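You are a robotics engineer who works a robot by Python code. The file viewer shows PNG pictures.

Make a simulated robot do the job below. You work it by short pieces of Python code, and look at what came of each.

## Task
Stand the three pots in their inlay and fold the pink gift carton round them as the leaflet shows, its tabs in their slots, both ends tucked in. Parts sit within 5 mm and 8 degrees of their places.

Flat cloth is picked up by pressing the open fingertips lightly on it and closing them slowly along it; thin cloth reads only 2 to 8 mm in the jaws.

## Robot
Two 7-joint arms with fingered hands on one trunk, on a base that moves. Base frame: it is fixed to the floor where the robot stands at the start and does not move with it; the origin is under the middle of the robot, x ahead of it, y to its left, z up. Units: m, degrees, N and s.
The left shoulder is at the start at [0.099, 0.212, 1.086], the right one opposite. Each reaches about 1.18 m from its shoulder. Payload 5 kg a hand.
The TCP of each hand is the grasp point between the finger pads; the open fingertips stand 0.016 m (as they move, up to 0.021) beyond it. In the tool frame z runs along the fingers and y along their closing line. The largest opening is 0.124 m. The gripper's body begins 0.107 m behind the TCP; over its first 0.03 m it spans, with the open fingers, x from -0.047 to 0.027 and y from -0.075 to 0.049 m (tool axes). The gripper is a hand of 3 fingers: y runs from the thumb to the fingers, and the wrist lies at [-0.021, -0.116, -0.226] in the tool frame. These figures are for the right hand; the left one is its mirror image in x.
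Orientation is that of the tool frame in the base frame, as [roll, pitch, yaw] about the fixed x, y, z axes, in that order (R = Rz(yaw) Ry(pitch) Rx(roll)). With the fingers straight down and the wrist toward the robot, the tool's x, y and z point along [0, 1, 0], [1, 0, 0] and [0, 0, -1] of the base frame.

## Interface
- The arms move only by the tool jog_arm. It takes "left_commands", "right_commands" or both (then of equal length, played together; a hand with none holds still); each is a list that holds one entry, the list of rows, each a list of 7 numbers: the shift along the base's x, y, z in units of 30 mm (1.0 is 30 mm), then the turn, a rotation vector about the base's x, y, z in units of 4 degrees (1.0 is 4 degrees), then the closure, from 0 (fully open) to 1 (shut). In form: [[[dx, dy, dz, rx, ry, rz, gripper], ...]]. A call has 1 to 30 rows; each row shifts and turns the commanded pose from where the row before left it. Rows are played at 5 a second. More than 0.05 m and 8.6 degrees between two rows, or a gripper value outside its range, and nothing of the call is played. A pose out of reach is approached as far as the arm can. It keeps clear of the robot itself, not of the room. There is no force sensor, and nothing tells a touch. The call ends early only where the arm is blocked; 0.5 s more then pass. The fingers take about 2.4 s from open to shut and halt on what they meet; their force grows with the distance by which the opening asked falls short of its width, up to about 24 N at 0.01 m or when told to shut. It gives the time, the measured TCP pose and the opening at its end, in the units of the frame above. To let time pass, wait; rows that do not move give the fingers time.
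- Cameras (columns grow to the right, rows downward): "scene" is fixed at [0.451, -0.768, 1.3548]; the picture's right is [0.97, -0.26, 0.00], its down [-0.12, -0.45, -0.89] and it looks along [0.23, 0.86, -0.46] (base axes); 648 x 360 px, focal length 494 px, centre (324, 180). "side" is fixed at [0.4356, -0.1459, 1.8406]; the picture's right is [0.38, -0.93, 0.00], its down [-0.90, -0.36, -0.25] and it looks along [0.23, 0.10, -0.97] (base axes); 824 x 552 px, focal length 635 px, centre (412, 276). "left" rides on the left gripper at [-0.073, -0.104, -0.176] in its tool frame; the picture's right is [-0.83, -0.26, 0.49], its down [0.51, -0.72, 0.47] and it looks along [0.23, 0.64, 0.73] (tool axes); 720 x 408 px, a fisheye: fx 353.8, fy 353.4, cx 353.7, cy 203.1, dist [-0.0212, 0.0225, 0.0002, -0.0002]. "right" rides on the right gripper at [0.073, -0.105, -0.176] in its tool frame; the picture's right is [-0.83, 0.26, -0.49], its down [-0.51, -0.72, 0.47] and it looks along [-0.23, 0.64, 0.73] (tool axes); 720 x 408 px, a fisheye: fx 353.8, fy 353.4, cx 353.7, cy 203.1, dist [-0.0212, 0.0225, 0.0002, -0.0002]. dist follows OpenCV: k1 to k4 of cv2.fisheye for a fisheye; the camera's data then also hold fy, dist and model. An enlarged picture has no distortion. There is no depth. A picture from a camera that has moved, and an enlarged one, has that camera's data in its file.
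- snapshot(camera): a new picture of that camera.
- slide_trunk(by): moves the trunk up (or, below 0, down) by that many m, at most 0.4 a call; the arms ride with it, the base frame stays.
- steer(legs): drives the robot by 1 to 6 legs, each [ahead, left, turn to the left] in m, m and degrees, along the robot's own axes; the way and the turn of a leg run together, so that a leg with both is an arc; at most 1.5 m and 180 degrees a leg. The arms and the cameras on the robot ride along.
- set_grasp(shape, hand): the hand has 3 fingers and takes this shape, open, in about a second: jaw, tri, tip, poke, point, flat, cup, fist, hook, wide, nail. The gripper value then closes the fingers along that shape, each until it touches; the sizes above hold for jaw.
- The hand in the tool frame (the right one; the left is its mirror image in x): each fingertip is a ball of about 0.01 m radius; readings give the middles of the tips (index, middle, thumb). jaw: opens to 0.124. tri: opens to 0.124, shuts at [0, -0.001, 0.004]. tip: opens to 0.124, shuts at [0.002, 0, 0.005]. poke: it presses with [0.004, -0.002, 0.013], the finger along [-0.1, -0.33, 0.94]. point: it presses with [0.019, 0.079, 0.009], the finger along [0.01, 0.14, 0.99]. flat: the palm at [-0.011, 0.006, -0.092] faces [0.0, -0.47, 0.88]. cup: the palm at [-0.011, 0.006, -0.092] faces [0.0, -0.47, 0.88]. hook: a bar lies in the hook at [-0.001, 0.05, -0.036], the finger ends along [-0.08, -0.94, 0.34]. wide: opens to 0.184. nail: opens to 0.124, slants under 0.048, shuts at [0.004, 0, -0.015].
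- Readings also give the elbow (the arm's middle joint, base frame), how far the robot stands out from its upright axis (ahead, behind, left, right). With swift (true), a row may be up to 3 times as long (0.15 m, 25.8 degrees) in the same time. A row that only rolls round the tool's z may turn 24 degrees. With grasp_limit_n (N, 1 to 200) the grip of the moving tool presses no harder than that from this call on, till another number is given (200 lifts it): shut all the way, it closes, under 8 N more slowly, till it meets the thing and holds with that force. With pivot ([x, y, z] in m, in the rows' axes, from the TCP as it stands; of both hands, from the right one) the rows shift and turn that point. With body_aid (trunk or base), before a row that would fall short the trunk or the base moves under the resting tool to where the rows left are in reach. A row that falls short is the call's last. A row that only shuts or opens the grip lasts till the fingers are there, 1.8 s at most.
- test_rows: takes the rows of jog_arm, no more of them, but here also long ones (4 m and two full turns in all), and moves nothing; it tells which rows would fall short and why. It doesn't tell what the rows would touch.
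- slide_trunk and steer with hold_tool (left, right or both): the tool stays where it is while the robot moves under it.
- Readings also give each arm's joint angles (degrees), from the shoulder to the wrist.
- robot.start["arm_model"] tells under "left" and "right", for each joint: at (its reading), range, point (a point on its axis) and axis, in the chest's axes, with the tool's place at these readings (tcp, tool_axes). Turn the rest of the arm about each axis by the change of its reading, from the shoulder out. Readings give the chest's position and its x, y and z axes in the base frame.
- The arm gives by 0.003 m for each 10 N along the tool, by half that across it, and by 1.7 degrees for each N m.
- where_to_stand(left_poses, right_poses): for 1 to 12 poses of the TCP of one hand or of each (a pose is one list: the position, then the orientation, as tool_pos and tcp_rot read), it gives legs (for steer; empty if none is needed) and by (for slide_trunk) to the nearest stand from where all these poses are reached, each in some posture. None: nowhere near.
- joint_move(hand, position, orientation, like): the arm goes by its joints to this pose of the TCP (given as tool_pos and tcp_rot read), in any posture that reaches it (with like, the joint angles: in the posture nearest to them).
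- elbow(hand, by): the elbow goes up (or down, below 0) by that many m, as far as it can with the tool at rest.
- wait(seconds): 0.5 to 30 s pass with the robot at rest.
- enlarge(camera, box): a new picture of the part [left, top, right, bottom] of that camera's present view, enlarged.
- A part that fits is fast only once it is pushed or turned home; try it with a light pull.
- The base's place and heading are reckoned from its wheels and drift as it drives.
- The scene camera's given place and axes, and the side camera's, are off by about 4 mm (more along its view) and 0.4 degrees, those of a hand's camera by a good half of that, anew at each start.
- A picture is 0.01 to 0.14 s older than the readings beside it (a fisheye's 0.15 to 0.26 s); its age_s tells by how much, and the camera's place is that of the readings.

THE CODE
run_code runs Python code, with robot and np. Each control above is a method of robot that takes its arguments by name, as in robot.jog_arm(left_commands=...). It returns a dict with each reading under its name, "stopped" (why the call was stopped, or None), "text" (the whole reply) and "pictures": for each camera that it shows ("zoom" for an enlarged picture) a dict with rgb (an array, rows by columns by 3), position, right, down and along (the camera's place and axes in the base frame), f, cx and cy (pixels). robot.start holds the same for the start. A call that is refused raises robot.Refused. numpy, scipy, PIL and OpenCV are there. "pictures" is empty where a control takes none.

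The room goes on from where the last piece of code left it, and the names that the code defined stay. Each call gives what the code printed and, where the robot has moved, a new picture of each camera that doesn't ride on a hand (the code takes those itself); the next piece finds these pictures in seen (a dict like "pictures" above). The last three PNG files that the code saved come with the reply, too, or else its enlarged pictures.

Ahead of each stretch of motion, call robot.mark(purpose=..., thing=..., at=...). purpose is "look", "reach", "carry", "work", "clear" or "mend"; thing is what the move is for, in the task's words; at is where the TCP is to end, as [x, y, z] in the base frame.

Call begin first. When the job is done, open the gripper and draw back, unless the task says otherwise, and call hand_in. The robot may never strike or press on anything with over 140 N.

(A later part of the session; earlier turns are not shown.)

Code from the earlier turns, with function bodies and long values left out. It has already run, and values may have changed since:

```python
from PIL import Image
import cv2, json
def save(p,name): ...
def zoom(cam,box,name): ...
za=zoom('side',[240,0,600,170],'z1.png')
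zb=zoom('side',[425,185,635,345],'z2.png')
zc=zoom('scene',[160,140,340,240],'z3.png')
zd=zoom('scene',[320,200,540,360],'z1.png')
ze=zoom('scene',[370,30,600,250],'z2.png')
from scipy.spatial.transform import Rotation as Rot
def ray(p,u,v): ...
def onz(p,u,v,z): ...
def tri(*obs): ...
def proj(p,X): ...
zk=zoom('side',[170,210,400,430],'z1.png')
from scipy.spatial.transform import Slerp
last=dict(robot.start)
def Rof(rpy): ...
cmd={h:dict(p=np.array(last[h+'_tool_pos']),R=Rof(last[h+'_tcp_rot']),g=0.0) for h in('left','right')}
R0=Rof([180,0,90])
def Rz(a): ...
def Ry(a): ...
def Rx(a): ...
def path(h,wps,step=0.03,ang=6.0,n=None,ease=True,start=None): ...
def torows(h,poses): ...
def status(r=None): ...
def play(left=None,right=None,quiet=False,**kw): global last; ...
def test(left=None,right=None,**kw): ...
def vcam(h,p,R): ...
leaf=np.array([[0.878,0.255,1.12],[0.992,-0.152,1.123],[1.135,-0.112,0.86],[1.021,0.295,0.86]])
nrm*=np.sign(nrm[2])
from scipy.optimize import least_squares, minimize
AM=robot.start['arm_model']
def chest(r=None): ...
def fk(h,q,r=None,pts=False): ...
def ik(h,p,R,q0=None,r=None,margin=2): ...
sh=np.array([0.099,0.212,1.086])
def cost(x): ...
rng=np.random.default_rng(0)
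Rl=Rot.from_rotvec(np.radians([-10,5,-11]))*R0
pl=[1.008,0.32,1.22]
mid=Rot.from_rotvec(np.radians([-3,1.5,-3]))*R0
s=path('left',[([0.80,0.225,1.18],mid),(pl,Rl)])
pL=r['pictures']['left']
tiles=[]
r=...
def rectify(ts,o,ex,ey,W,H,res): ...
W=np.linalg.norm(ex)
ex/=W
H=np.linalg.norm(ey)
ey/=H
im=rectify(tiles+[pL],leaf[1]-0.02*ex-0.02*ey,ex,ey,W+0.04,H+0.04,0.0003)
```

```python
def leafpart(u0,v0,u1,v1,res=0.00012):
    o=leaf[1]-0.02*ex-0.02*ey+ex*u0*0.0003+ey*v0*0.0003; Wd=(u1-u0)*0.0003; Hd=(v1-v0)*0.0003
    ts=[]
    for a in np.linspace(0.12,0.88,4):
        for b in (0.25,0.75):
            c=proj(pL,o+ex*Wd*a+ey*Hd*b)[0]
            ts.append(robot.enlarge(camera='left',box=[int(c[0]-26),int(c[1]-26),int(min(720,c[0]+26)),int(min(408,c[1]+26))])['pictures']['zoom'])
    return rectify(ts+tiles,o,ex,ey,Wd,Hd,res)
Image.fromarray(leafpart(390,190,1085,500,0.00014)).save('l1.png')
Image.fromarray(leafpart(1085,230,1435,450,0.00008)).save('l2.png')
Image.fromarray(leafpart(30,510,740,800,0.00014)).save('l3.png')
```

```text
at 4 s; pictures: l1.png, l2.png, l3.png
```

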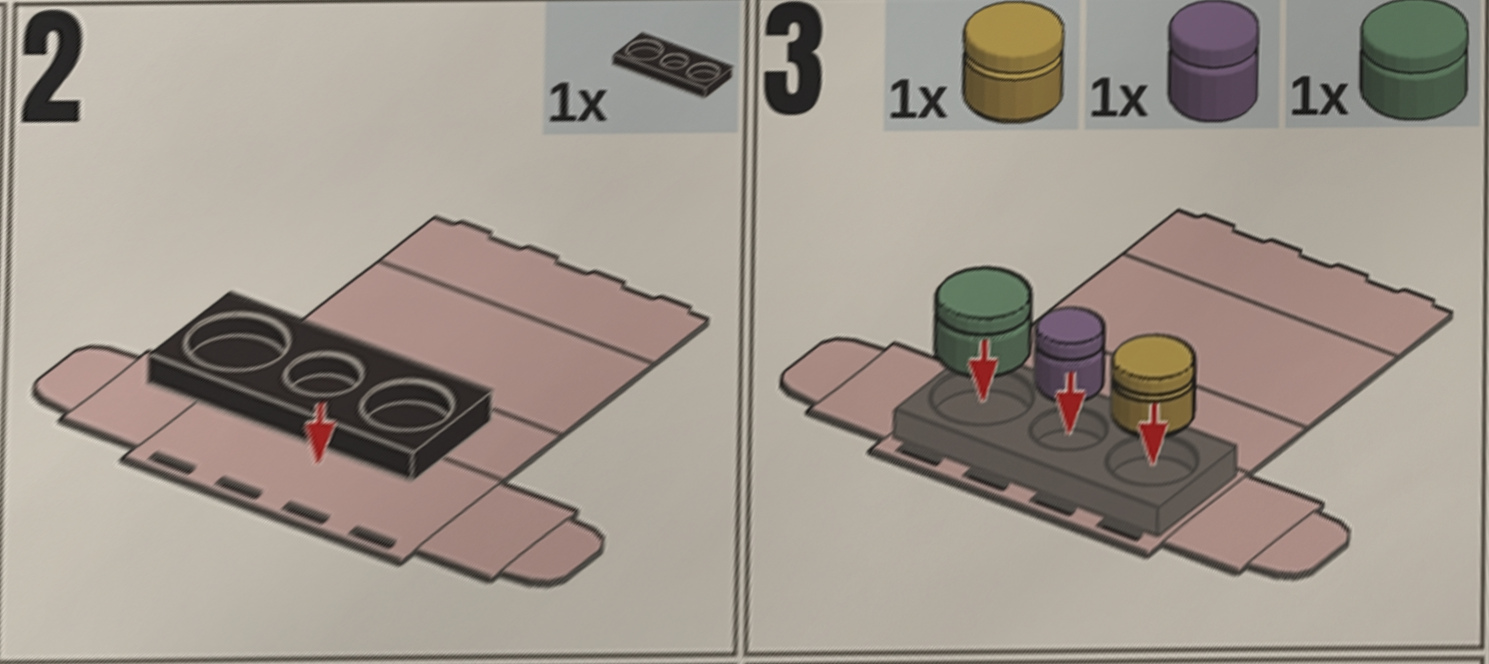

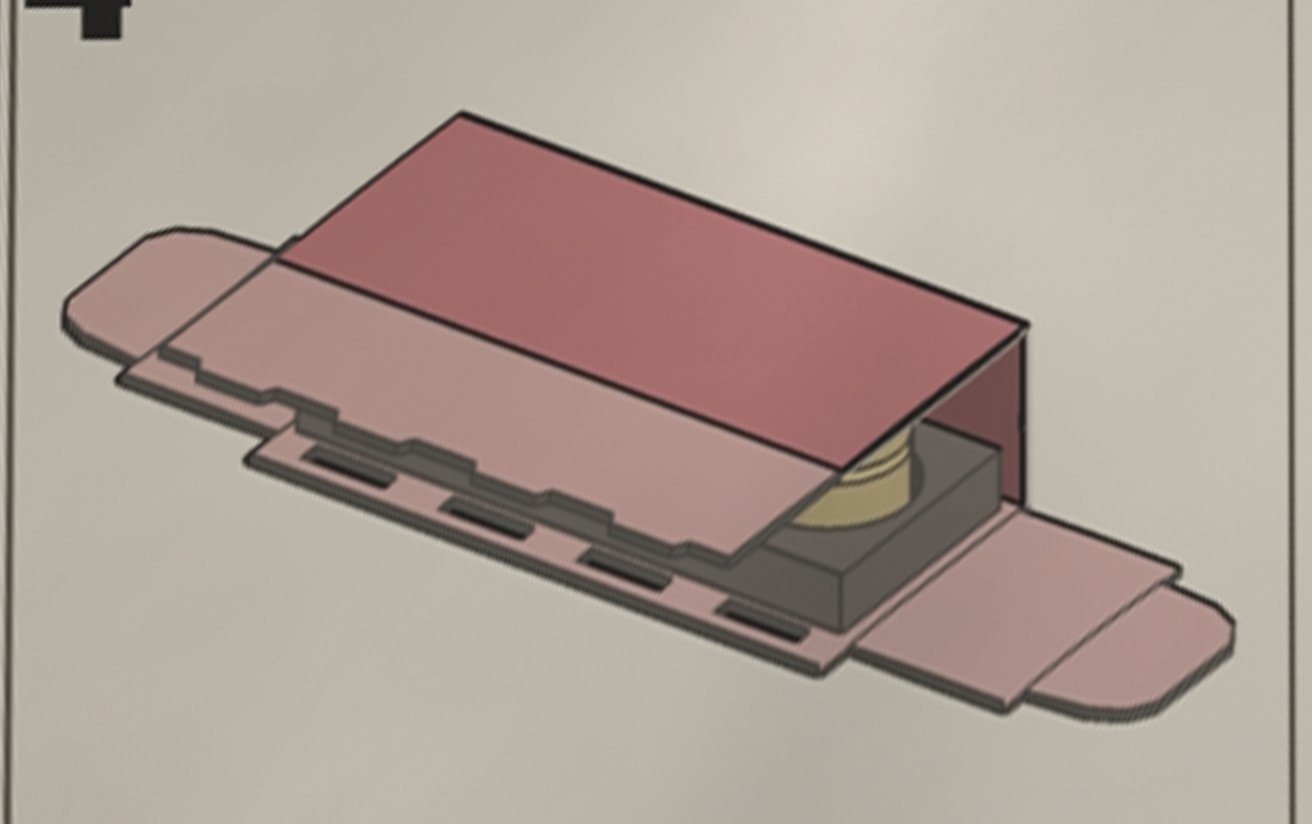

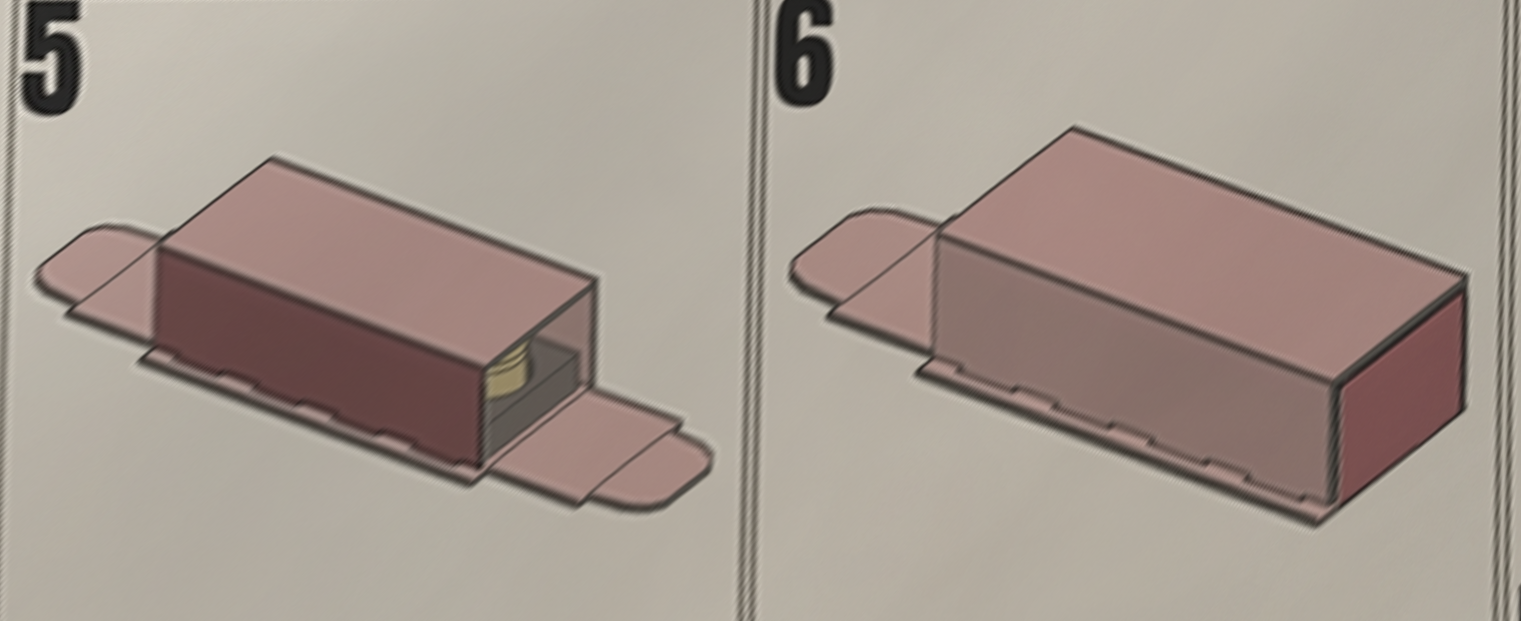

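```python
def tileset(cam,box,w=138,h=92):
    ts=[]
    nx=max(1,int(np.ceil((box[2]-box[0]-w)/(w*0.8)))+1); ny=max(1,int(np.ceil((box[3]-box[1]-h)/(h*0.8)))+1)
    for x in np.linspace(box[0],max(box[0],box[2]-w),nx):
        for y in np.linspace(box[1],max(box[1],box[3]-h),ny):
            ts.append(robot.enlarge(camera=cam,box=[int(x),int(y),int(x)+w,int(y)+h])['pictures']['zoom'])
    return ts
tsC=tileset('side',[175,215,395,425])
# carton frame: u across (away from robot), v along (to the left)
A=onz(zk,162,439,0.857);B=onz(zk,422,514,0.857);C=onz(zk,550,116,0.857);D=onz(zk,303,50,0.857)
print(A,B,C,D,np.degrees(np.arctan2(*(C-B+D-A)[[1,0]])))
th=np.arctan2(*(C-B+D-A)[[1,0]]); U=np.array([np.cos(th),np.sin(th),0]); V=np.array([-np.sin(th),np.cos(th),0]); Z=np.array([0,0,1.])
O=(C+D)/2
im=rectify(tsC,O+0.02*U+0.17*V,-V,-U,0.34,0.30,0.00025)
Image.fromarray(im).save('c1.png'); print(O,U,V)
```

```text
[0.3833 0.2077 0.857 ] [0.4024 0.0417 0.857 ] [0.6607 0.071  0.857 ] [0.6412 0.2378 0.857 ] 6.562849695052249
[0.651  0.1544 0.857 ] [0.9934 0.1143 0.    ] [-0.1143  0.9934  0.    ]
at 4 s; pictures: c1.png
```

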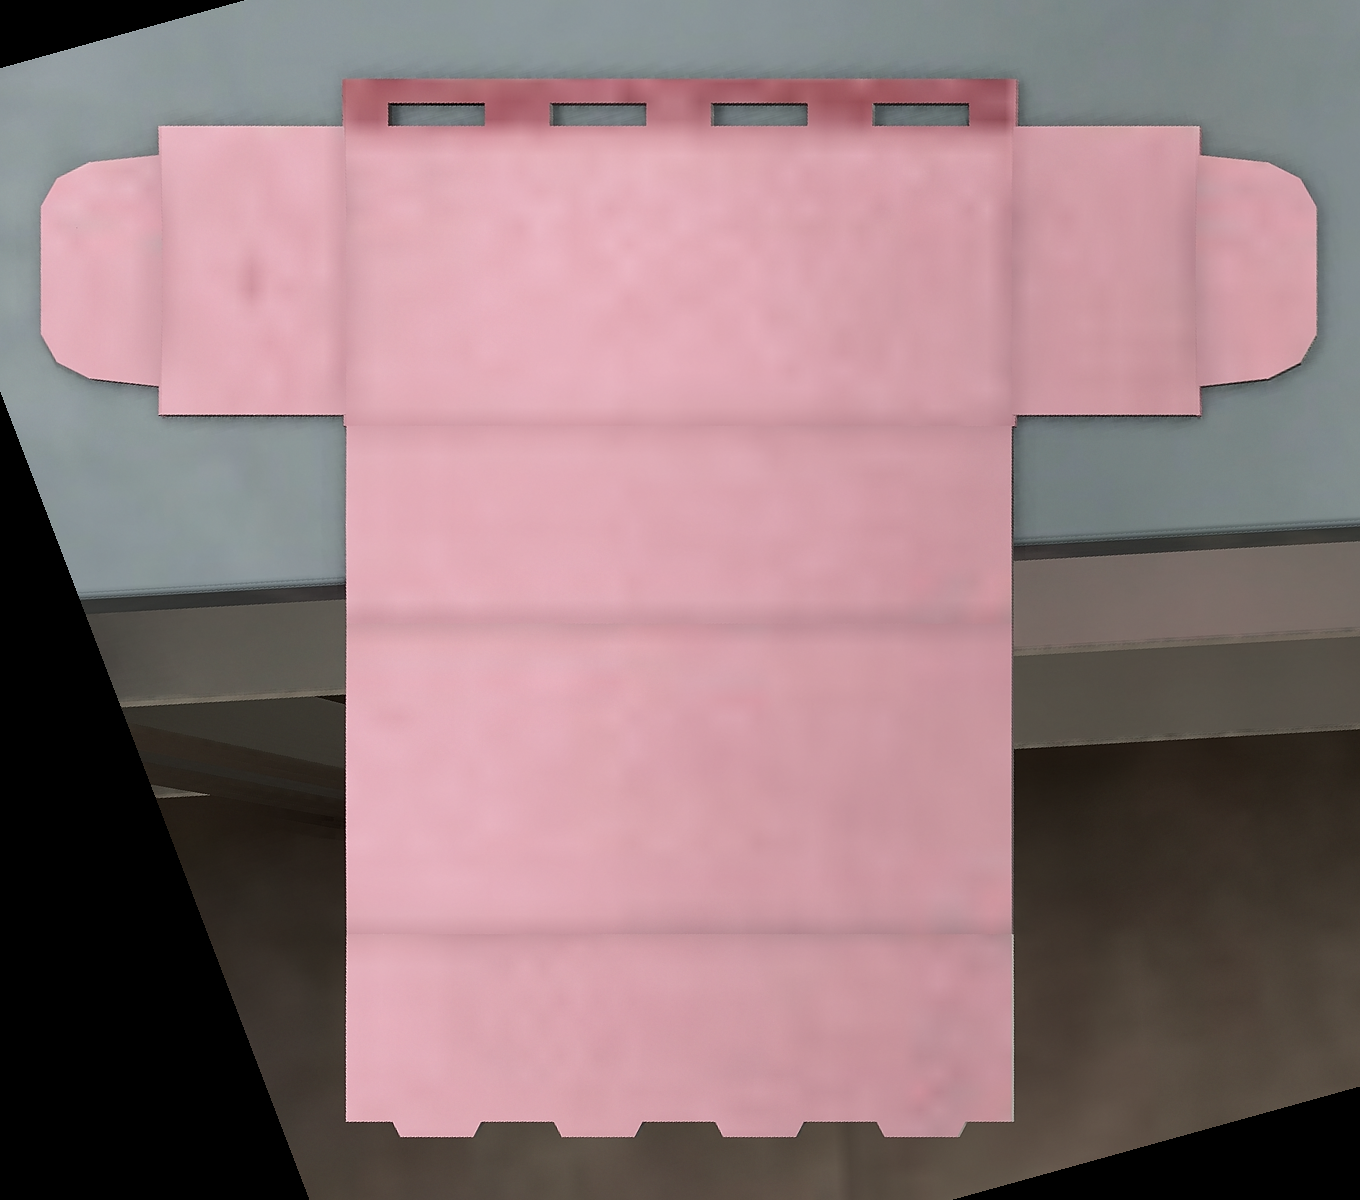

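```python
z1=zoom('scene',[262,190,332,230],'z1.png')
z2=zoom('scene',[168,180,248,228],'z2.png')
z3=zoom('scene',[350,205,440,265],'z3.png')
print(z1['f'],z2['f'],z3['f'])
```

```text
4450.9 3709.1 2967.3
at 4 s; pictures: z1.png, z2.png, z3.png
```

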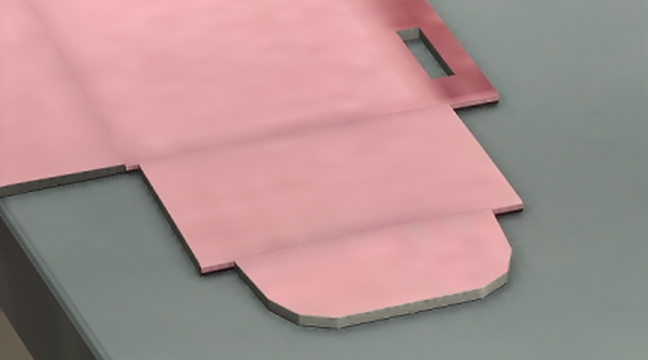

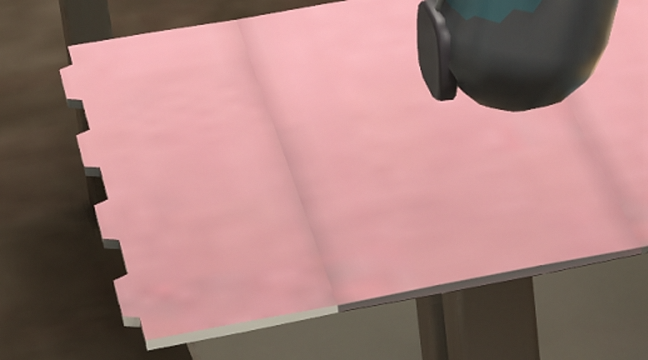

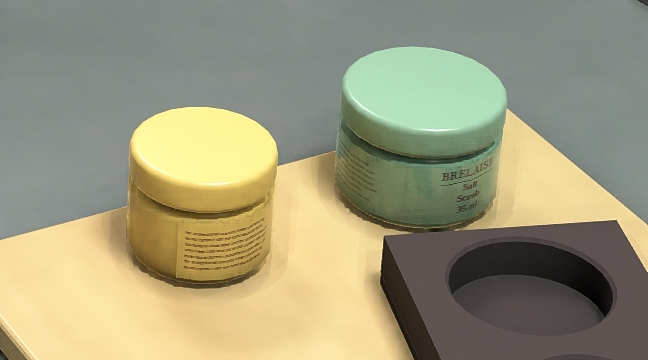

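```python
r1=zoom('right',[120,85,310,255],'z1.png')
r2=zoom('right',[0,85,100,190],'z2.png')
tsB=tileset('side',[430,185,630,345])
im=rectify(tsB,np.array([0.89,-0.06,0.882]),np.array([0,-1.,0]),np.array([-1.,0,0]),0.30,0.24,0.00025)
Image.fromarray(im).save('c1.png')
```

```text
at 4 s; pictures: z1.png, z2.png, c1.png
```

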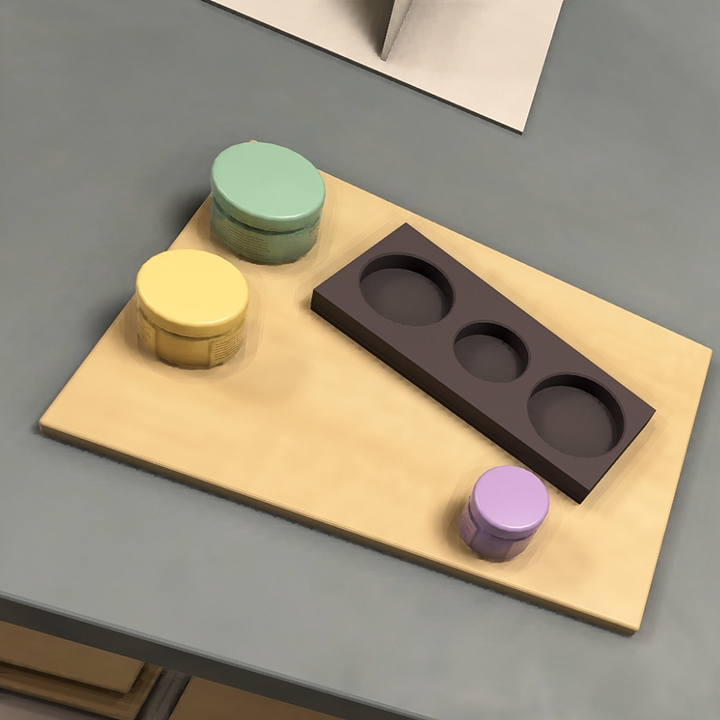

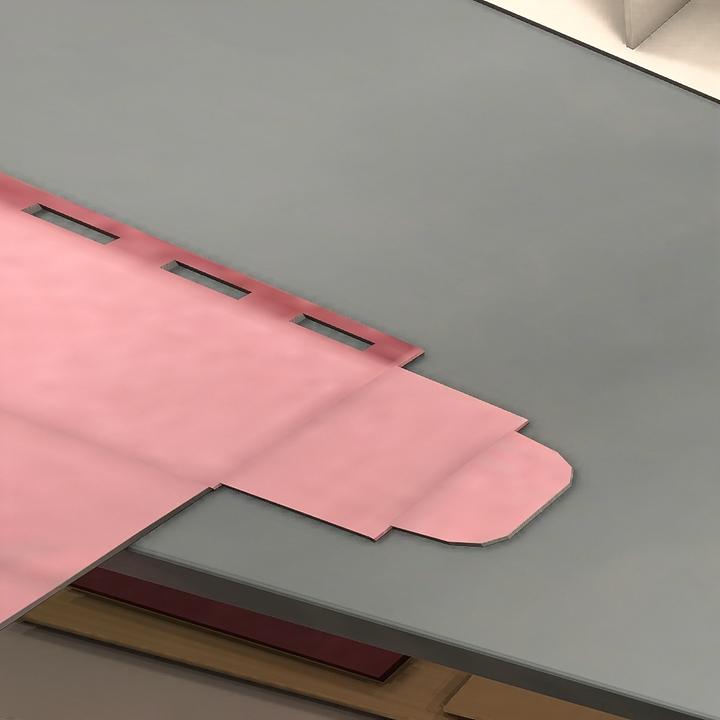

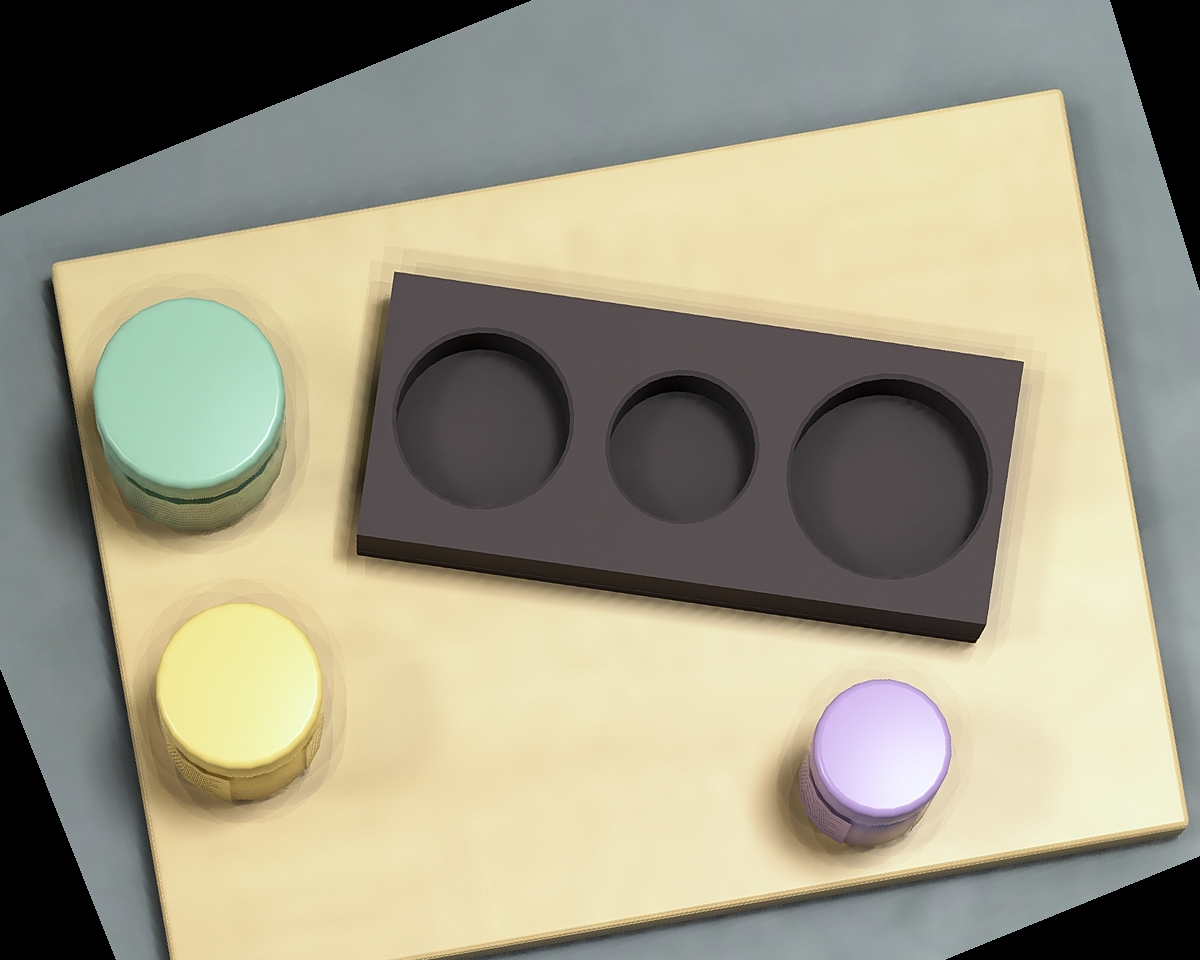

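```python
def tips(h,r=None):
    r=r or last; return np.array(r[h+'_tool_pos'])+Rof(r[h+'_tcp_rot']).apply(np.array(r[h+'_fingertips']))
def overlay(p,pts=(),circ=(),lines=(),name=None,col=(255,0,0),scale=1):
    im=p['rgb'].copy()
    if scale!=1: im=cv2.resize(im,None,fx=scale,fy=scale,interpolation=cv2.INTER_CUBIC)
    f=lambda X:((proj(p,X)+0.5)*scale-0.5)
    for X in pts:
        u,v=f(X)[0]; cv2.drawMarker(im,(int(round(u)),int(round(v))),col,cv2.MARKER_CROSS,9,1)
    for X,rad in circ:
        d=np.array(X)-p['position']; d/=np.linalg.norm(d); a=np.cross(d,[0.3,0.5,0.8]);a/=np.linalg.norm(a);b=np.cross(d,a)
        t=np.linspace(0,2*np.pi,60)[:,None]; cv2.polylines(im,[(f(X+rad*(a*np.cos(t)+b*np.sin(t)))*16).astype(np.int32)],True,col,1,cv2.LINE_AA,4)
    for L in lines:
        L=np.array(L,float); L=np.concatenate([np.linspace(L[i],L[i+1],6) for i in range(len(L)-1)])
        cv2.polylines(im,[(f(L)*16).astype(np.int32)],False,col,1,cv2.LINE_AA,4)
    if name: Image.fromarray(im).save(name)
    return im
T=tips('right'); print(T)
s1=zoom('scene',[200,110,420,210],'z1.png'); overlay(s1,T,[(t,0.01) for t in T],name='z1.png',scale=2)
s2=zoom('side',[570,330,760,510],'z2.png'); overlay(s2,T,[(t,0.01) for t in T],name='z2.png',scale=1.5)
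pR=robot.snapshot(camera='right')['pictures']['right']; overlay(pR,T,[(t,0.01) for t in T],name='z3.png',scale=2)
```

```text
[[ 0.6186 -0.3534  1.1449]
 [ 0.6199 -0.3782  1.1427]
 [ 0.4754 -0.3626  1.1461]]
at 4 s; pictures: z1.png, z2.png, z3.png
```

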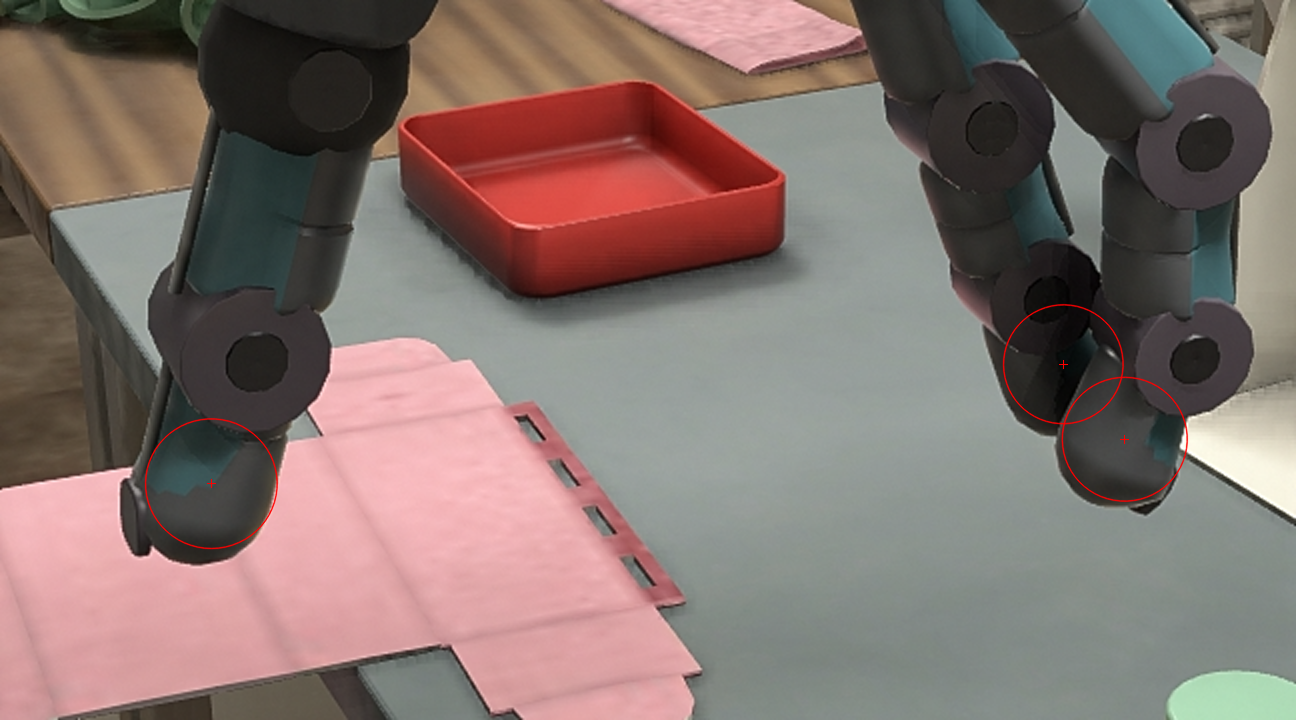

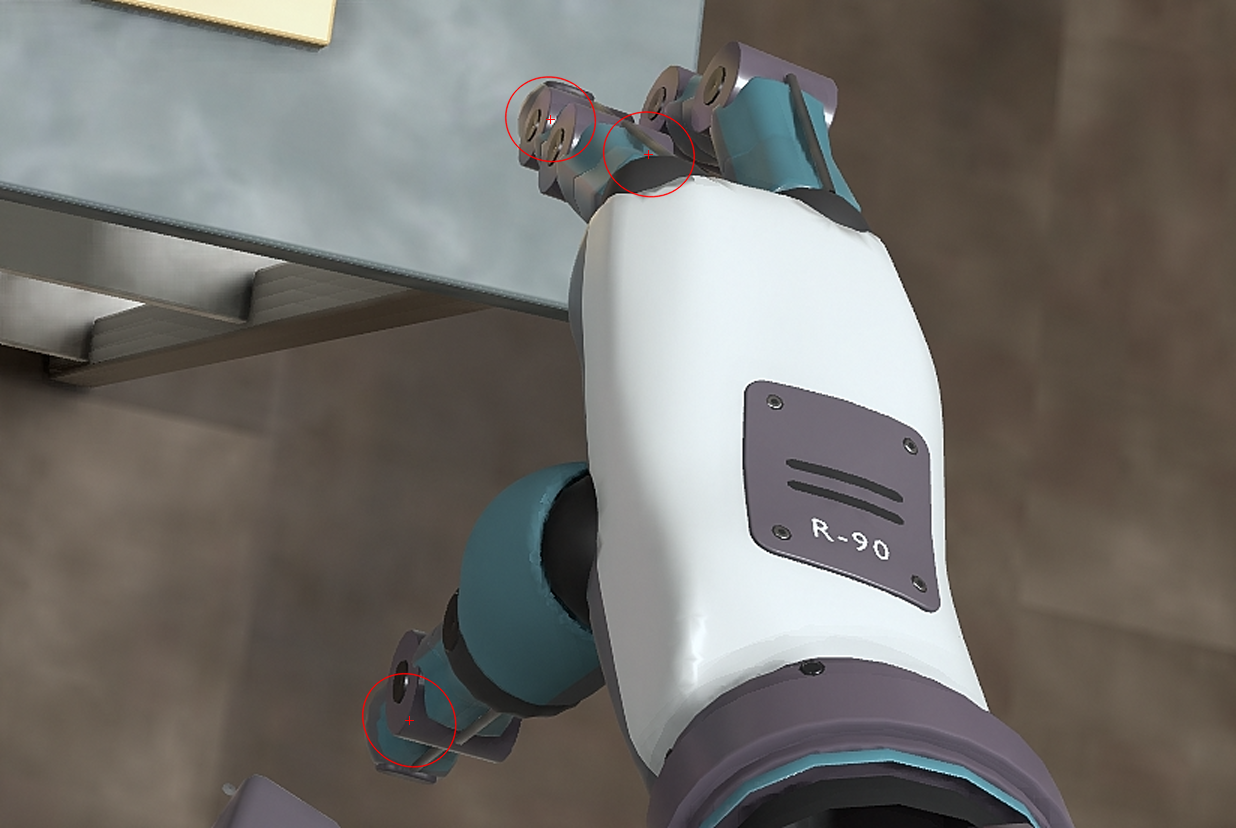

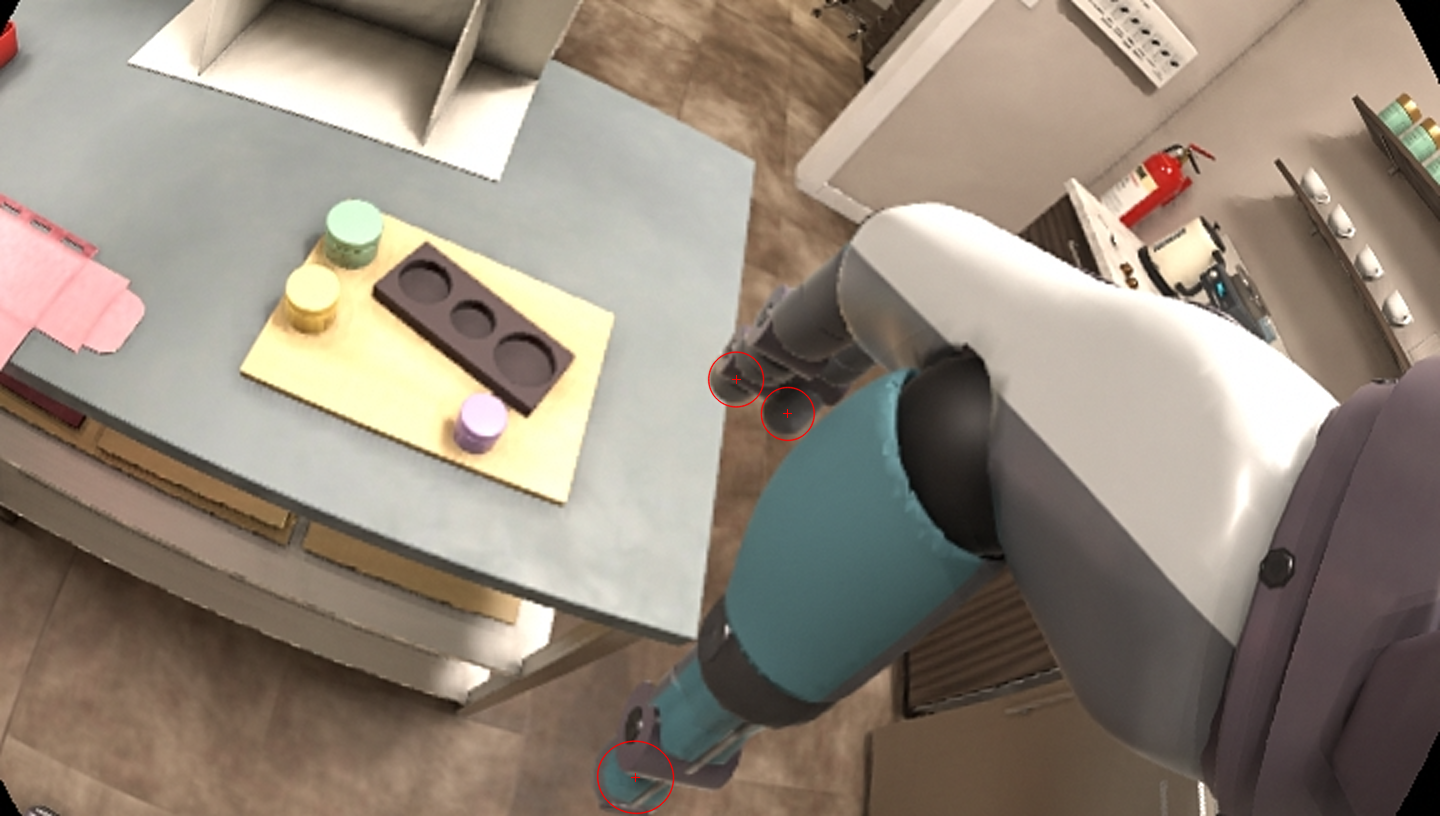

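```python
OBS=[]  # (cam, pic(no rgb), u, v, name, sigma_px)
KNOWN={}
def meta(p): return {k:v for k,v in p.items() if k!='rgb'}
def ob(cam,p,**kw):
    for n,uv in kw.items(): OBS.append((cam,meta(p),uv[0],uv[1],n,uv[2] if len(uv)>2 else 1.2))
ob('side',zb,b1=(93,413),b2=(661,531),b3=(716,142),i1=(273,226),i2=(344,100),i3=(652,266),i4=(586,388))
ob('scene',zd,b1=(104,106),b2=(302,348),b3=(554,252),i1=(267,100),i2=(356,95),i3=(440,239),i4=(334,248))
ob('right',r1,b1=(39,424),b2=(638,629),b3=(712,350),i1=(313,290),i2=(406,222),i3=(656,410),i4=(585,486),s3=(523,130))
ob('side',za,s1=(41,4),s2=(776,74),s3=(683,346),s4=(114,290)); ob('scene',ze,s1=(229,22),s2=(506,103),s3=(428,348))
ob('side',zk,c1=(162,439),c2=(422,514),c3=(550,116),c4=(303,50),c6=(613,151),c7=(581,256))
ob('scene',zc,c1=(50,167),c4=(470,97)); ob('scene',z2,c2=(146,342),c1=(69,46)); ob('scene',z1,c3=(498,93),c6=(523,204),c7=(201,267))
ob('right',r2,c3=(425,351),c6=(528,420),c7=(376,538))
ob('scene',s1,t3=(103.5,249.5,2),t2=(559.5,222,2)); ob('side',s2,t3=(275,487,4)); ob('right',pR,t1=(367.3,189.3,0.8),t2=(393.8,204.8,0.8),t3=(317.8,388.3,1.2))
KNOWN.update(t1=(T[0],0.001),t2=(T[1],0.001),t3=(T[2],0.001))
CAMS=['side','scene','right','left']; CORR={c:np.zeros(6) for c in CAMS}
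def fix(p,cam,c=None):
    c=CORR[cam] if c is None else c
    M=np.array([p['right'],p['down'],p['along']],float).T
    uu,_,vv=np.linalg.svd(M); M=uu@vv
    q=dict(p); q['position']=np.array(p['position'])+M@c[:3]; M2=M@Rot.from_rotvec(c[3:]).as_matrix()
    q['right'],q['down'],q['along']=M2.T; return q
PLANES=[['b1','b2','b3'],['i1','i2','i3','i4'],['c3','c4','c6','c7'],['s3','s4']]
def BA(verbose=True):
    global PT
    names=sorted({o[4] for o in OBS}); X0=[]
    for n in names:
        oo=[(o[1],o[2],o[3]) for o in OBS if o[4]==n]
        X0.append(KNOWN[n][0] if n in KNOWN else tri(*oo)[0] if len(oo)>1 else onz(*oo[0],0.858))
    ix={n:i for i,n in enumerate(names)}
    def f(x):
        c=x[:24].reshape(4,6); X=x[24:].reshape(-1,3); res=[]
        for cam,p,u,v,n,sg in OBS:
            d=np.linalg.norm(X[ix[n]]-p['position']); s=np.hypot(sg,(0.0004 if cam in('left','right') else 0.0001)*p['f']/d)
            res+=list((proj(fix(p,cam,c[CAMS.index(cam)]),X[ix[n]])[0]-[u,v])/s)
        for i in range(4):
            k=1 if i<2 else 0.6
            res+=list(c[i,:3]/(k*np.array([0.0025,0.0025,0.004])))+list(c[i,3:]/np.radians(0.27*k))
        for n,(P,s) in KNOWN.items():
            if n in ix: res+=list((X[ix[n]]-P)/s)
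        for pl_ in PLANES:
            zz=np.array([X[ix[n],2] for n in pl_ if n in ix]); res+=list((zz-zz.mean())/0.0002)
        return np.array(res)
    s=least_squares(f,np.r_[np.zeros(24),np.ravel(X0)],x_scale=1e-3,loss='soft_l1')
    for i,c in enumerate(CAMS): CORR[c]=s.x[6*i:6*i+6]
    PT={n:s.x[24+3*i:27+3*i] for n,i in ix.items()}
    if verbose:
        for c in CAMS: print(c,(CORR[c][:3]*1000).round(1),np.degrees(CORR[c][3:]).round(2))
        print({n:v.round(4).tolist() for n,v in PT.items()}); rr=np.abs(s.fun[:2*len(OBS)]).reshape(-1,2).max(1); print('rms',np.sqrt(np.mean(s.fun**2)),[(OBS[i][0],OBS[i][4],round(rr[i],1)) for i in np.argsort(-rr)[:5]])
BA()
```

```text
side [-0.9 -0.3 -0.2] [ 0.06 -0.06 -0.12]
scene [-0.2 -0.1  1.7] [ 0.22  0.15 -0.19]
right [ 0.3 -0.  -0.3] [-0.1  -0.08  0.06]
left [-0.  0.  0.] [-0. -0.  0.]
{'b1': [0.6434, -0.1024, 0.8684], 'b2': [0.6892, -0.3575, 0.8684], 'b3': [0.8749, -0.325, 0.8684], 'c1': [0.3834, 0.2086, 0.8596], 'c2': [0.4024, 0.0427, 0.8606], 'c3': [0.6603, 0.0725, 0.8605], 'c4': [0.6407, 0.2387, 0.8604], 'c6': [0.654, 0.026, 0.8604], 'c7': [0.5828, 0.0176, 0.8604], 'i1': [0.7546, -0.1469, 0.8848], 'i2': [0.822, -0.1562, 0.8848], 'i3': [0.7996, -0.3128, 0.8848], 'i4': [0.734, -0.3024, 0.8848], 's1': [0.8785, 0.256, 1.1234], 's2': [0.9923, -0.1503, 1.1262], 's3': [0.9538, -0.1616, 0.8632], 's4': [0.8368, 0.2436, 0.8632], 't1': [0.6183, -0.3534, 1.1447], 't2': [0.6201, -0.3778, 1.1435], 't3': [0.4755, -0.3631, 1.1455]}
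rms 0.6083959295144418 [('side', 'i1', np.float64(3.8)), ('right', 'i4', np.float64(2.3)), ('right', 'b1', np.float64(1.7)), ('side', 'c7', np.float64(1.3)), ('side', 'i4', np.float64(1.2))]
at 4 s; pictures: none, as the robot has not moved
```

```python
def rect_fix(ts,cam): return [fix(t,cam) for t in ts]
c3,c4,c1,c2=PT['c3'],PT['c4'],PT['c1'],PT['c2']
th=np.arctan2(*(c3-c2+c4-c1)[[1,0]]); 
def setframe(o,th_):
    global C0,U,V,TH,RC
    C0=np.array(o,float); TH=th_; U=np.array([np.cos(th_),np.sin(th_),0]); V=np.array([-np.sin(th_),np.cos(th_),0]); RC=Rz(np.degrees(th_))
setframe((c3+c4)/2-0.0862*np.array([np.cos(th),np.sin(th),0])-[0,0,0.00125],th)
def Wp(u,v,z): return C0+(u*U+v*V+z*Z)/1000
def Lp(X): X=np.array(X)-C0; return np.stack([X@U,X@V,X@Z],-1)*1000
print(C0,np.degrees(TH))
# inlay from the straightened picture (z=.882, uncorrected camera) -> corrected
sideraw=meta(tsB[0]); sidefix=fix(sideraw,'side')
def recal(X,z): uv=proj(sideraw,X)[0]; return onz(sidefix,uv[0],uv[1],z)
def bpx(u,v,z): return recal(np.array([0.89-v*0.00025,-0.06-u*0.00025,0.882]),z)
ic=np.array([bpx(*q,0.8848) for q in[(395,272),(1024,361),(986,624),(357,535)]]); IC=ic.mean(0)
iv=(ic[0]-ic[1]+ic[3]-ic[2]); ith=np.degrees(np.arctan2(-iv[0],iv[1])); print('inlay',IC,ith,np.linalg.norm(iv)/2,np.linalg.norm(ic[0]-ic[3]))
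for n,q in dict(y=(483,418),p=(683,446.5),g=(890,476)).items(): print(n,Rz(-ith).apply(bpx(*q,0.8848)-IC)*1000)
POT={}
for n,o in dict(green=[(zb,'side',216,117),(zd,'scene',282,44),(r1,'right',268,181)],yellow=[(zb,'side',185,267),(zd,'scene',200,67),(r1,'right',192,288)],purple=[(zb,'side',510,429),(zd,'scene',265,204),(r1,'right',509,499)]).items():
    POT[n],e=tri(*[(fix(p,c),u,v) for p,c,u,v in o]); print(n,POT[n],e)
def ori(el,az,roll):
    "fingers point 'el' below level, toward azimuth az (carton frame, 0=+U, 90=+V); roll 0: thumb beneath"
    return RC*Rz(az)*Ry(el-90)*R0*Rz(roll)
print('left holder')
for el,az,roll in [(35,-90,-90),(35,-90,90),(35,-90,-110),(35,-90,-130),(35,-70,-110),(35,-110,-90),(35,-90,-60),(35,-90,0)]:
    R=ori(el,az,roll); p=Wp(11,70,27)-R.apply([-0.019,0.078,0]); q,e,a=ik('left',p,R,[70,60,0,120,70,-60,40]); print(el,az,roll,R.apply([0,1,0]),p+R.apply([0.021,-0.116,-0.226]),q.round(),round(e,1),round(a,1))
print('right pusher')
for el,az,roll in [(5,90,90),(5,90,120),(5,90,150),(5,90,180),(5,110,90),(5,110,120),(5,90,0),(5,90,45)]:
  for u,z in[(-150,-12),(-11,130),(70,62)]:
    R=ori(el,az,roll); p=Wp(u,-55,z)-R.apply([0.019,0.078,0]); q,e,a=ik('right',p,R,[50,60,0,120,70,-60,40]); print(el,az,roll,(u,z),R.apply([0,1,0]),p+R.apply([-0.021,-0.116,-0.226]),q.round(),round(e,1),round(a,1))
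```

```text
[0.5649 0.1457 0.8592] 6.6376581216105395
inlay [ 0.778  -0.2299  0.8848] -7.937192696513023 0.1584144195210386 0.06629141066008346
y [ 0.1573 52.2783  0.    ]
p [0.1077 1.8985 0.    ]
g [  0.0556 -50.2398   0.    ]
green [ 0.7845 -0.1049  0.9029] [0.4, 0.2, 0.5]
yellow [ 0.7136 -0.1171  0.9014] [0.5, 0.1, 0.4]
purple [ 0.698  -0.2747  0.9028] [0.7, 0.4, 0.9]
left holder
35 -90 -90 [0.9933 0.1156 0.    ] [0.351  0.4007 0.983 ] [ 17.  41.  26. 142.  82. -64.  47.] 11.6 5.7
35 -90 90 [-0.9933 -0.1156 -0.    ] [0.7417 0.4    1.0486] [100.  59. -58.  96. -39.  98.  30.] 0.0 0.0
35 -90 -110 [ 0.9107  0.3035 -0.2802] [0.3536 0.3613 1.0394] [ 30.  47.  20. 142.  81. -80.  75.] 22.0 10.8
35 -90 -130 [ 0.7183  0.4548 -0.5265] [0.3794 0.3266 1.0928] [ 86.  88. -48. 142.  91. -56. 109.] 20.7 10.2
35 -70 -110 [ 0.752   0.5967 -0.2802] [0.3169 0.2793 1.0394] [ 79.  90. -49. 142.  78. -41. 107.] 46.3 22.5
35 -110 -90 [ 0.9729 -0.2311  0.    ] [0.4271 0.4637 0.983 ] [ 25.  42.  25. 134.  96. -76.  32.] 0.0 0.0
35 -90 -60 [ 0.8934 -0.1848  0.4096] [0.3906 0.4583 0.908 ] [ 19.  29.  28. 135.  94. -65.   4.] 0.0 0.0
35 -90 0 [ 0.0663 -0.5697  0.8192] [0.5732 0.5155 0.8569] [ 45.  21.  22. 107. 116. -97. -58.] 0.0 0.0
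right pusher
5 90 90 (-150, -12) [0.9933 0.1156 0.    ] [ 0.256  -0.1758  0.827 ] [  1. -21.   3. 142.  78. -82.  11.] 20.3 10.0
5 90 90 (-11, 130) [0.9933 0.1156 0.    ] [ 0.394  -0.1598  0.969 ] [ 38. -21.   1. 142.  59. -93.  45.] 16.2 7.6
5 90 90 (70, 62) [0.9933 0.1156 0.    ] [ 0.4745 -0.1504  0.901 ] [ 42.  18. -20. 134.  56. -50.  64.] 0.0 0.0
5 90 120 (-150, -12) [ 0.8653  0.0568 -0.4981] [ 0.2609 -0.1663  0.929 ] [  16.  -21.    5.  142.   69. -103.   52.] 45.7 22.4
5 90 120 (-11, 130) [ 0.8653  0.0568 -0.4981] [ 0.399  -0.1502  1.071 ] [  57.  -12.   -4.  142.   56. -113.   95.] 21.6 10.1
5 90 120 (70, 62) [ 0.8653  0.0568 -0.4981] [ 0.4794 -0.1408  1.003 ] [ 55.  17. -21. 138.  52. -77. 104.] 0.0 0.0
5 90 150 (-150, -12) [ 0.5054 -0.0172 -0.8627] [ 0.316  -0.1523  1.0143] [  46.    3.  -12.  142.   75. -113.  120.] 43.5 21.3
5 90 150 (-11, 130) [ 0.5054 -0.0172 -0.8627] [ 0.4541 -0.1363  1.1563] [ 81.  23. -27. 142.  74. -93. 153.] 0.0 0.0
5 90 150 (70, 62) [ 0.5054 -0.0172 -0.8627] [ 0.5345 -0.1269  1.0883] [ 72.  20. -25. 132.  67. -91. 137.] 0.0 0.0
5 90 180 (-150, -12) [ 0.0101 -0.0866 -0.9962] [ 0.4066 -0.1378  1.0601] [  60.   11.  -20.  142.   85. -113.  165.] 16.4 8.1
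5 90 180 (-11, 130) [ 0.0101 -0.0866 -0.9962] [ 0.5447 -0.1217  1.2021] [102.  36. -45. 128. 101. -78. 170.] 0.0 0.0
5 90 180 (70, 62) [ 0.0101 -0.0866 -0.9962] [ 0.6251 -0.1123  1.1341] [ 87.  24. -33. 118.  89. -92. 159.] 0.0 0.0
5 110 90 (-150, -12) [ 0.8939  0.4483 -0.    ] [ 0.3513 -0.2176  0.827 ] [  17.  -21.   11.  142.   77. -106.   25.] 2.3 1.1
5 110 90 (-11, 130) [ 0.8939  0.4483 -0.    ] [ 0.4894 -0.2016  0.969 ] [ 52.  31. -19. 137.  86. -53.  59.] 0.0 0.0
5 110 90 (70, 62) [ 0.8939  0.4483 -0.    ] [ 0.5699 -0.1922  0.901 ] [ 52.  25. -21. 123.  90. -55.  45.] 0.0 0.0
5 110 120 (-150, -12) [ 0.7936  0.3493 -0.4981] [ 0.3527 -0.207   0.929 ] [  29.  -10.    4.  142.   76. -113.   65.] 22.2 10.9
5 110 120 (-11, 130) [ 0.7936  0.3493 -0.4981] [ 0.4908 -0.1909  1.071 ] [ 68.  33. -23. 139.  84. -70. 101.] 0.0 0.0
5 110 120 (70, 62) [ 0.7936  0.3493 -0.4981] [ 0.5712 -0.1815  1.003 ] [ 65.  29. -24. 126.  83. -70.  87.] 0.0 0.0
5 90 0 (-150, -12) [-0.0101  0.0866  0.9962] [ 0.49   -0.1621  0.6736] [ 26.  -4.  -3. 113. 118. -87. -76.] 0.0 0.0
5 90 0 (-11, 130) [-0.0101  0.0866  0.9962] [ 0.628  -0.146   0.8156] [ 48.  -6.  -3. 108. 114. -78. -62.] 0.0 0.0
5 90 0 (70, 62) [-0.0101  0.0866  0.9962] [ 0.7085 -0.1367  0.7476] [ 54.  -8.  -0.  90. 114. -86. -71.] 0.0 0.0
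5 90 45 (-150, -12) [0.6952 0.1429 0.7044] [ 0.3418 -0.1768  0.702 ] [  8.   5.  -8. 130. 108. -58. -40.] 0.0 0.0
5 90 45 (-11, 130) [0.6952 0.1429 0.7044] [ 0.4798 -0.1608  0.844 ] [ 35.  12. -15. 130.  97. -43. -11.] 0.0 0.0
5 90 45 (70, 62) [0.6952 0.1429 0.7044] [ 0.5603 -0.1514  0.776 ] [ 39.   4. -11. 114. 101. -52. -23.] 0.0 0.0
at 4 s; pictures: none, as the robot has not moved
```

```python
def fakechest(dx,dz,tilt):
    return {'chest position':[0.083+dx,-0.001,1.097+dz],'chest axes':Ry(tilt).as_matrix().T.tolist()}
for rr,name in[(fakechest(0,0.2,36),'up .2'),(fakechest(-0.08,0.2,15),'up .2 back'),(fakechest(-0.15,0,36),'back .15')]:
  print(name)
  for el,az,roll in [(35,-90,-90),(35,-90,-110)]:
    R=ori(el,az,roll); p=Wp(11,70,27)-R.apply([-0.019,0.078,0]); q,e,a=ik('left',p,R,[50,50,0,120,70,-60,40],r=rr); print(' L',el,az,roll,q.round(),round(e,1),round(a,1))
  for el,az,roll in [(5,90,90),(5,90,120)]:
   for u,z in[(-150,-12),(-11,130),(70,62)]:
    R=ori(el,az,roll); p=Wp(u,-55,z)-R.apply([0.019,0.078,0]); q,e,a=ik('right',p,R,[50,50,0,120,70,-60,40],r=rr); print(' R',el,az,roll,(u,z),q.round(),round(e,1),round(a,1))
def pose6(p,R): return [float(x) for x in list(p)+list(R.as_euler('xyz',degrees=True))]
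R=ori(35,-90,-100); LP=[pose6(Wp(11,70,27)-R.apply([-0.019,0.078,0]),R)]
R=ori(5,90,100); RP=[pose6(Wp(u,-55,z)-R.apply([0.019,0.078,0]),R) for u,z in[(-150,-12),(-11,130),(70,62)]]+[pose6(IC,R0),pose6(Wp(39,0,30),RC*R0)]
print(robot.where_to_stand(left_poses=LP,right_poses=RP)['text'])
```

```text
up .2
 L 35 -90 -90 [  4.  33.  14. 133.  71. -46.  28.] 0.0 0.0
 L 35 -90 -110 [  9.  31.  13. 140.  53. -63.  60.] 0.0 0.0
 R 5 90 90 (-150, -12) [ -1.  16. -15. 126.  92. -38.  -5.] 0.0 0.0
 R 5 90 90 (-11, 130) [ 23.  21. -21. 133.  66. -38.  41.] 0.0 0.0
 R 5 90 90 (70, 62) [ 30.  17. -21. 117.  76. -37.  28.] 0.0 0.0
 R 5 90 120 (-150, -12) [  1.  20. -18. 139.  53. -46.  60.] 0.0 0.0
 R 5 90 120 (-11, 130) [ 29.  15. -18. 141.  48. -68.  85.] 0.0 0.0
 R 5 90 120 (70, 62) [ 34.  14. -19. 127.  52. -61.  77.] 0.0 0.0
up .2 back
 L 35 -90 -90 [ -5.  36.   7. 125.  69. -46.  32.] 0.0 0.0
 L 35 -90 -110 [ -1.  33.   6. 132.  52. -63.  62.] 0.0 0.0
 R 5 90 90 (-150, -12) [-11.  17. -17. 120.  91. -37.   2.] 0.0 0.0
 R 5 90 90 (-11, 130) [ 12.  22. -22. 124.  70. -36.  42.] 0.0 0.0
 R 5 90 90 (70, 62) [ 18.  16. -22. 108.  81. -38.  25.] 0.0 0.0
 R 5 90 120 (-150, -12) [ -8.  21. -20. 133.  54. -48.  65.] 0.0 0.0
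 R 5 90 120 (-11, 130) [ 18.  18. -20. 132.  52. -64.  86.] 0.0 0.0
 R 5 90 120 (70, 62) [ 22.  16. -22. 117.  57. -58.  77.] 0.0 0.0
back .15
 L 35 -90 -90 [ 39.  46.   6. 130.  70. -61.  56.] 0.0 0.0
 L 35 -90 -110 [ 49.  47.   0. 133.  63. -77.  83.] 0.0 0.0
 R 5 90 90 (-150, -12) [ 27.  21. -17. 137.  63. -43.  51.] 0.0 0.0
 R 5 90 90 (-11, 130) [ 55.  15. -17. 129.  59. -57.  69.] 0.0 0.0
 R 5 90 90 (70, 62) [ 56.  14. -19. 114.  66. -50.  55.] 0.0 0.0
 R 5 90 120 (-150, -12) [  33.  -21.    2.  142.   45. -104.   65.] 6.4 2.8
 R 5 90 120 (-11, 130) [ 67.  15. -18. 130.  58. -81. 106.] 0.0 0.0
 R 5 90 120 (70, 62) [ 66.  13. -19. 117.  58. -74.  93.] 0.0 0.0
legs: []
by: 0.1
at 4 s; pictures: scene, side
```

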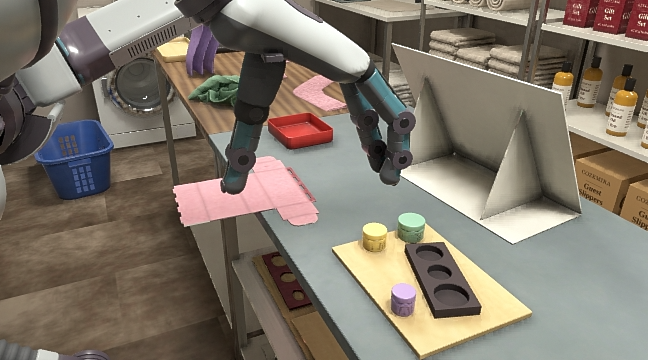

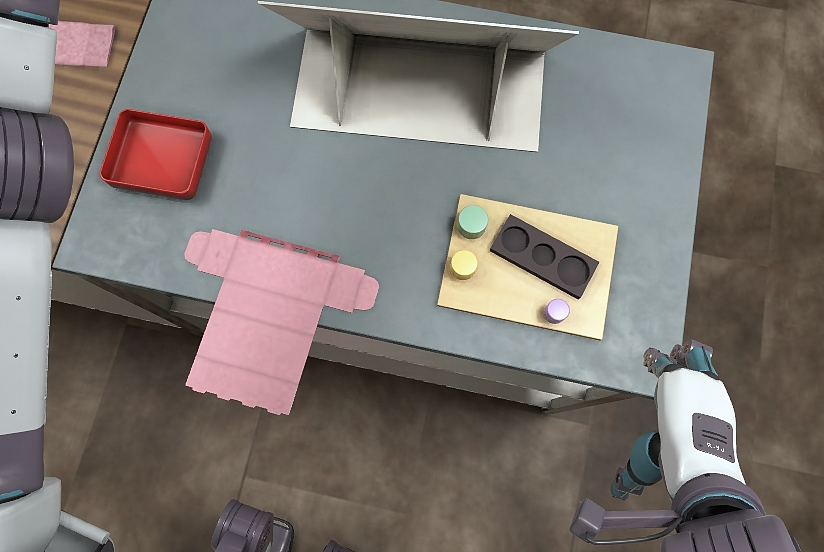

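```python
RLh=ori(40,-90,-90); pLh=Wp(5,215,130)-RLh.apply([-0.019,0.078,0])
Ri=Rz(ith)*R0; pRi=IC+[0,0,0.085]
midR=Slerp([0,1],Rot.concatenate([cmd['left']['R'],RLh]))(0.45)
sl=path('left',[([0.78,0.35,1.19],midR),(pLh,RLh)],step=0.035)
sr=path('right',[(pRi,Ri,0.25)],n=len(sl))
print(pLh,len(sl)); r=test(left=sl,right=sr)
```

```text
[0.4661 0.3629 0.9746] 20
every row is in reach
left fingertips at the last pose, as now bent (base frame): [[0.537, 0.362, 0.979], [0.535, 0.377, 0.959], [0.394, 0.352, 0.973]]
right fingertips at the last pose, as now bent (base frame): [[0.849, -0.232, 0.964], [0.847, -0.257, 0.963], [0.706, -0.221, 0.966]]
at 4 s; pictures: scene, side
```

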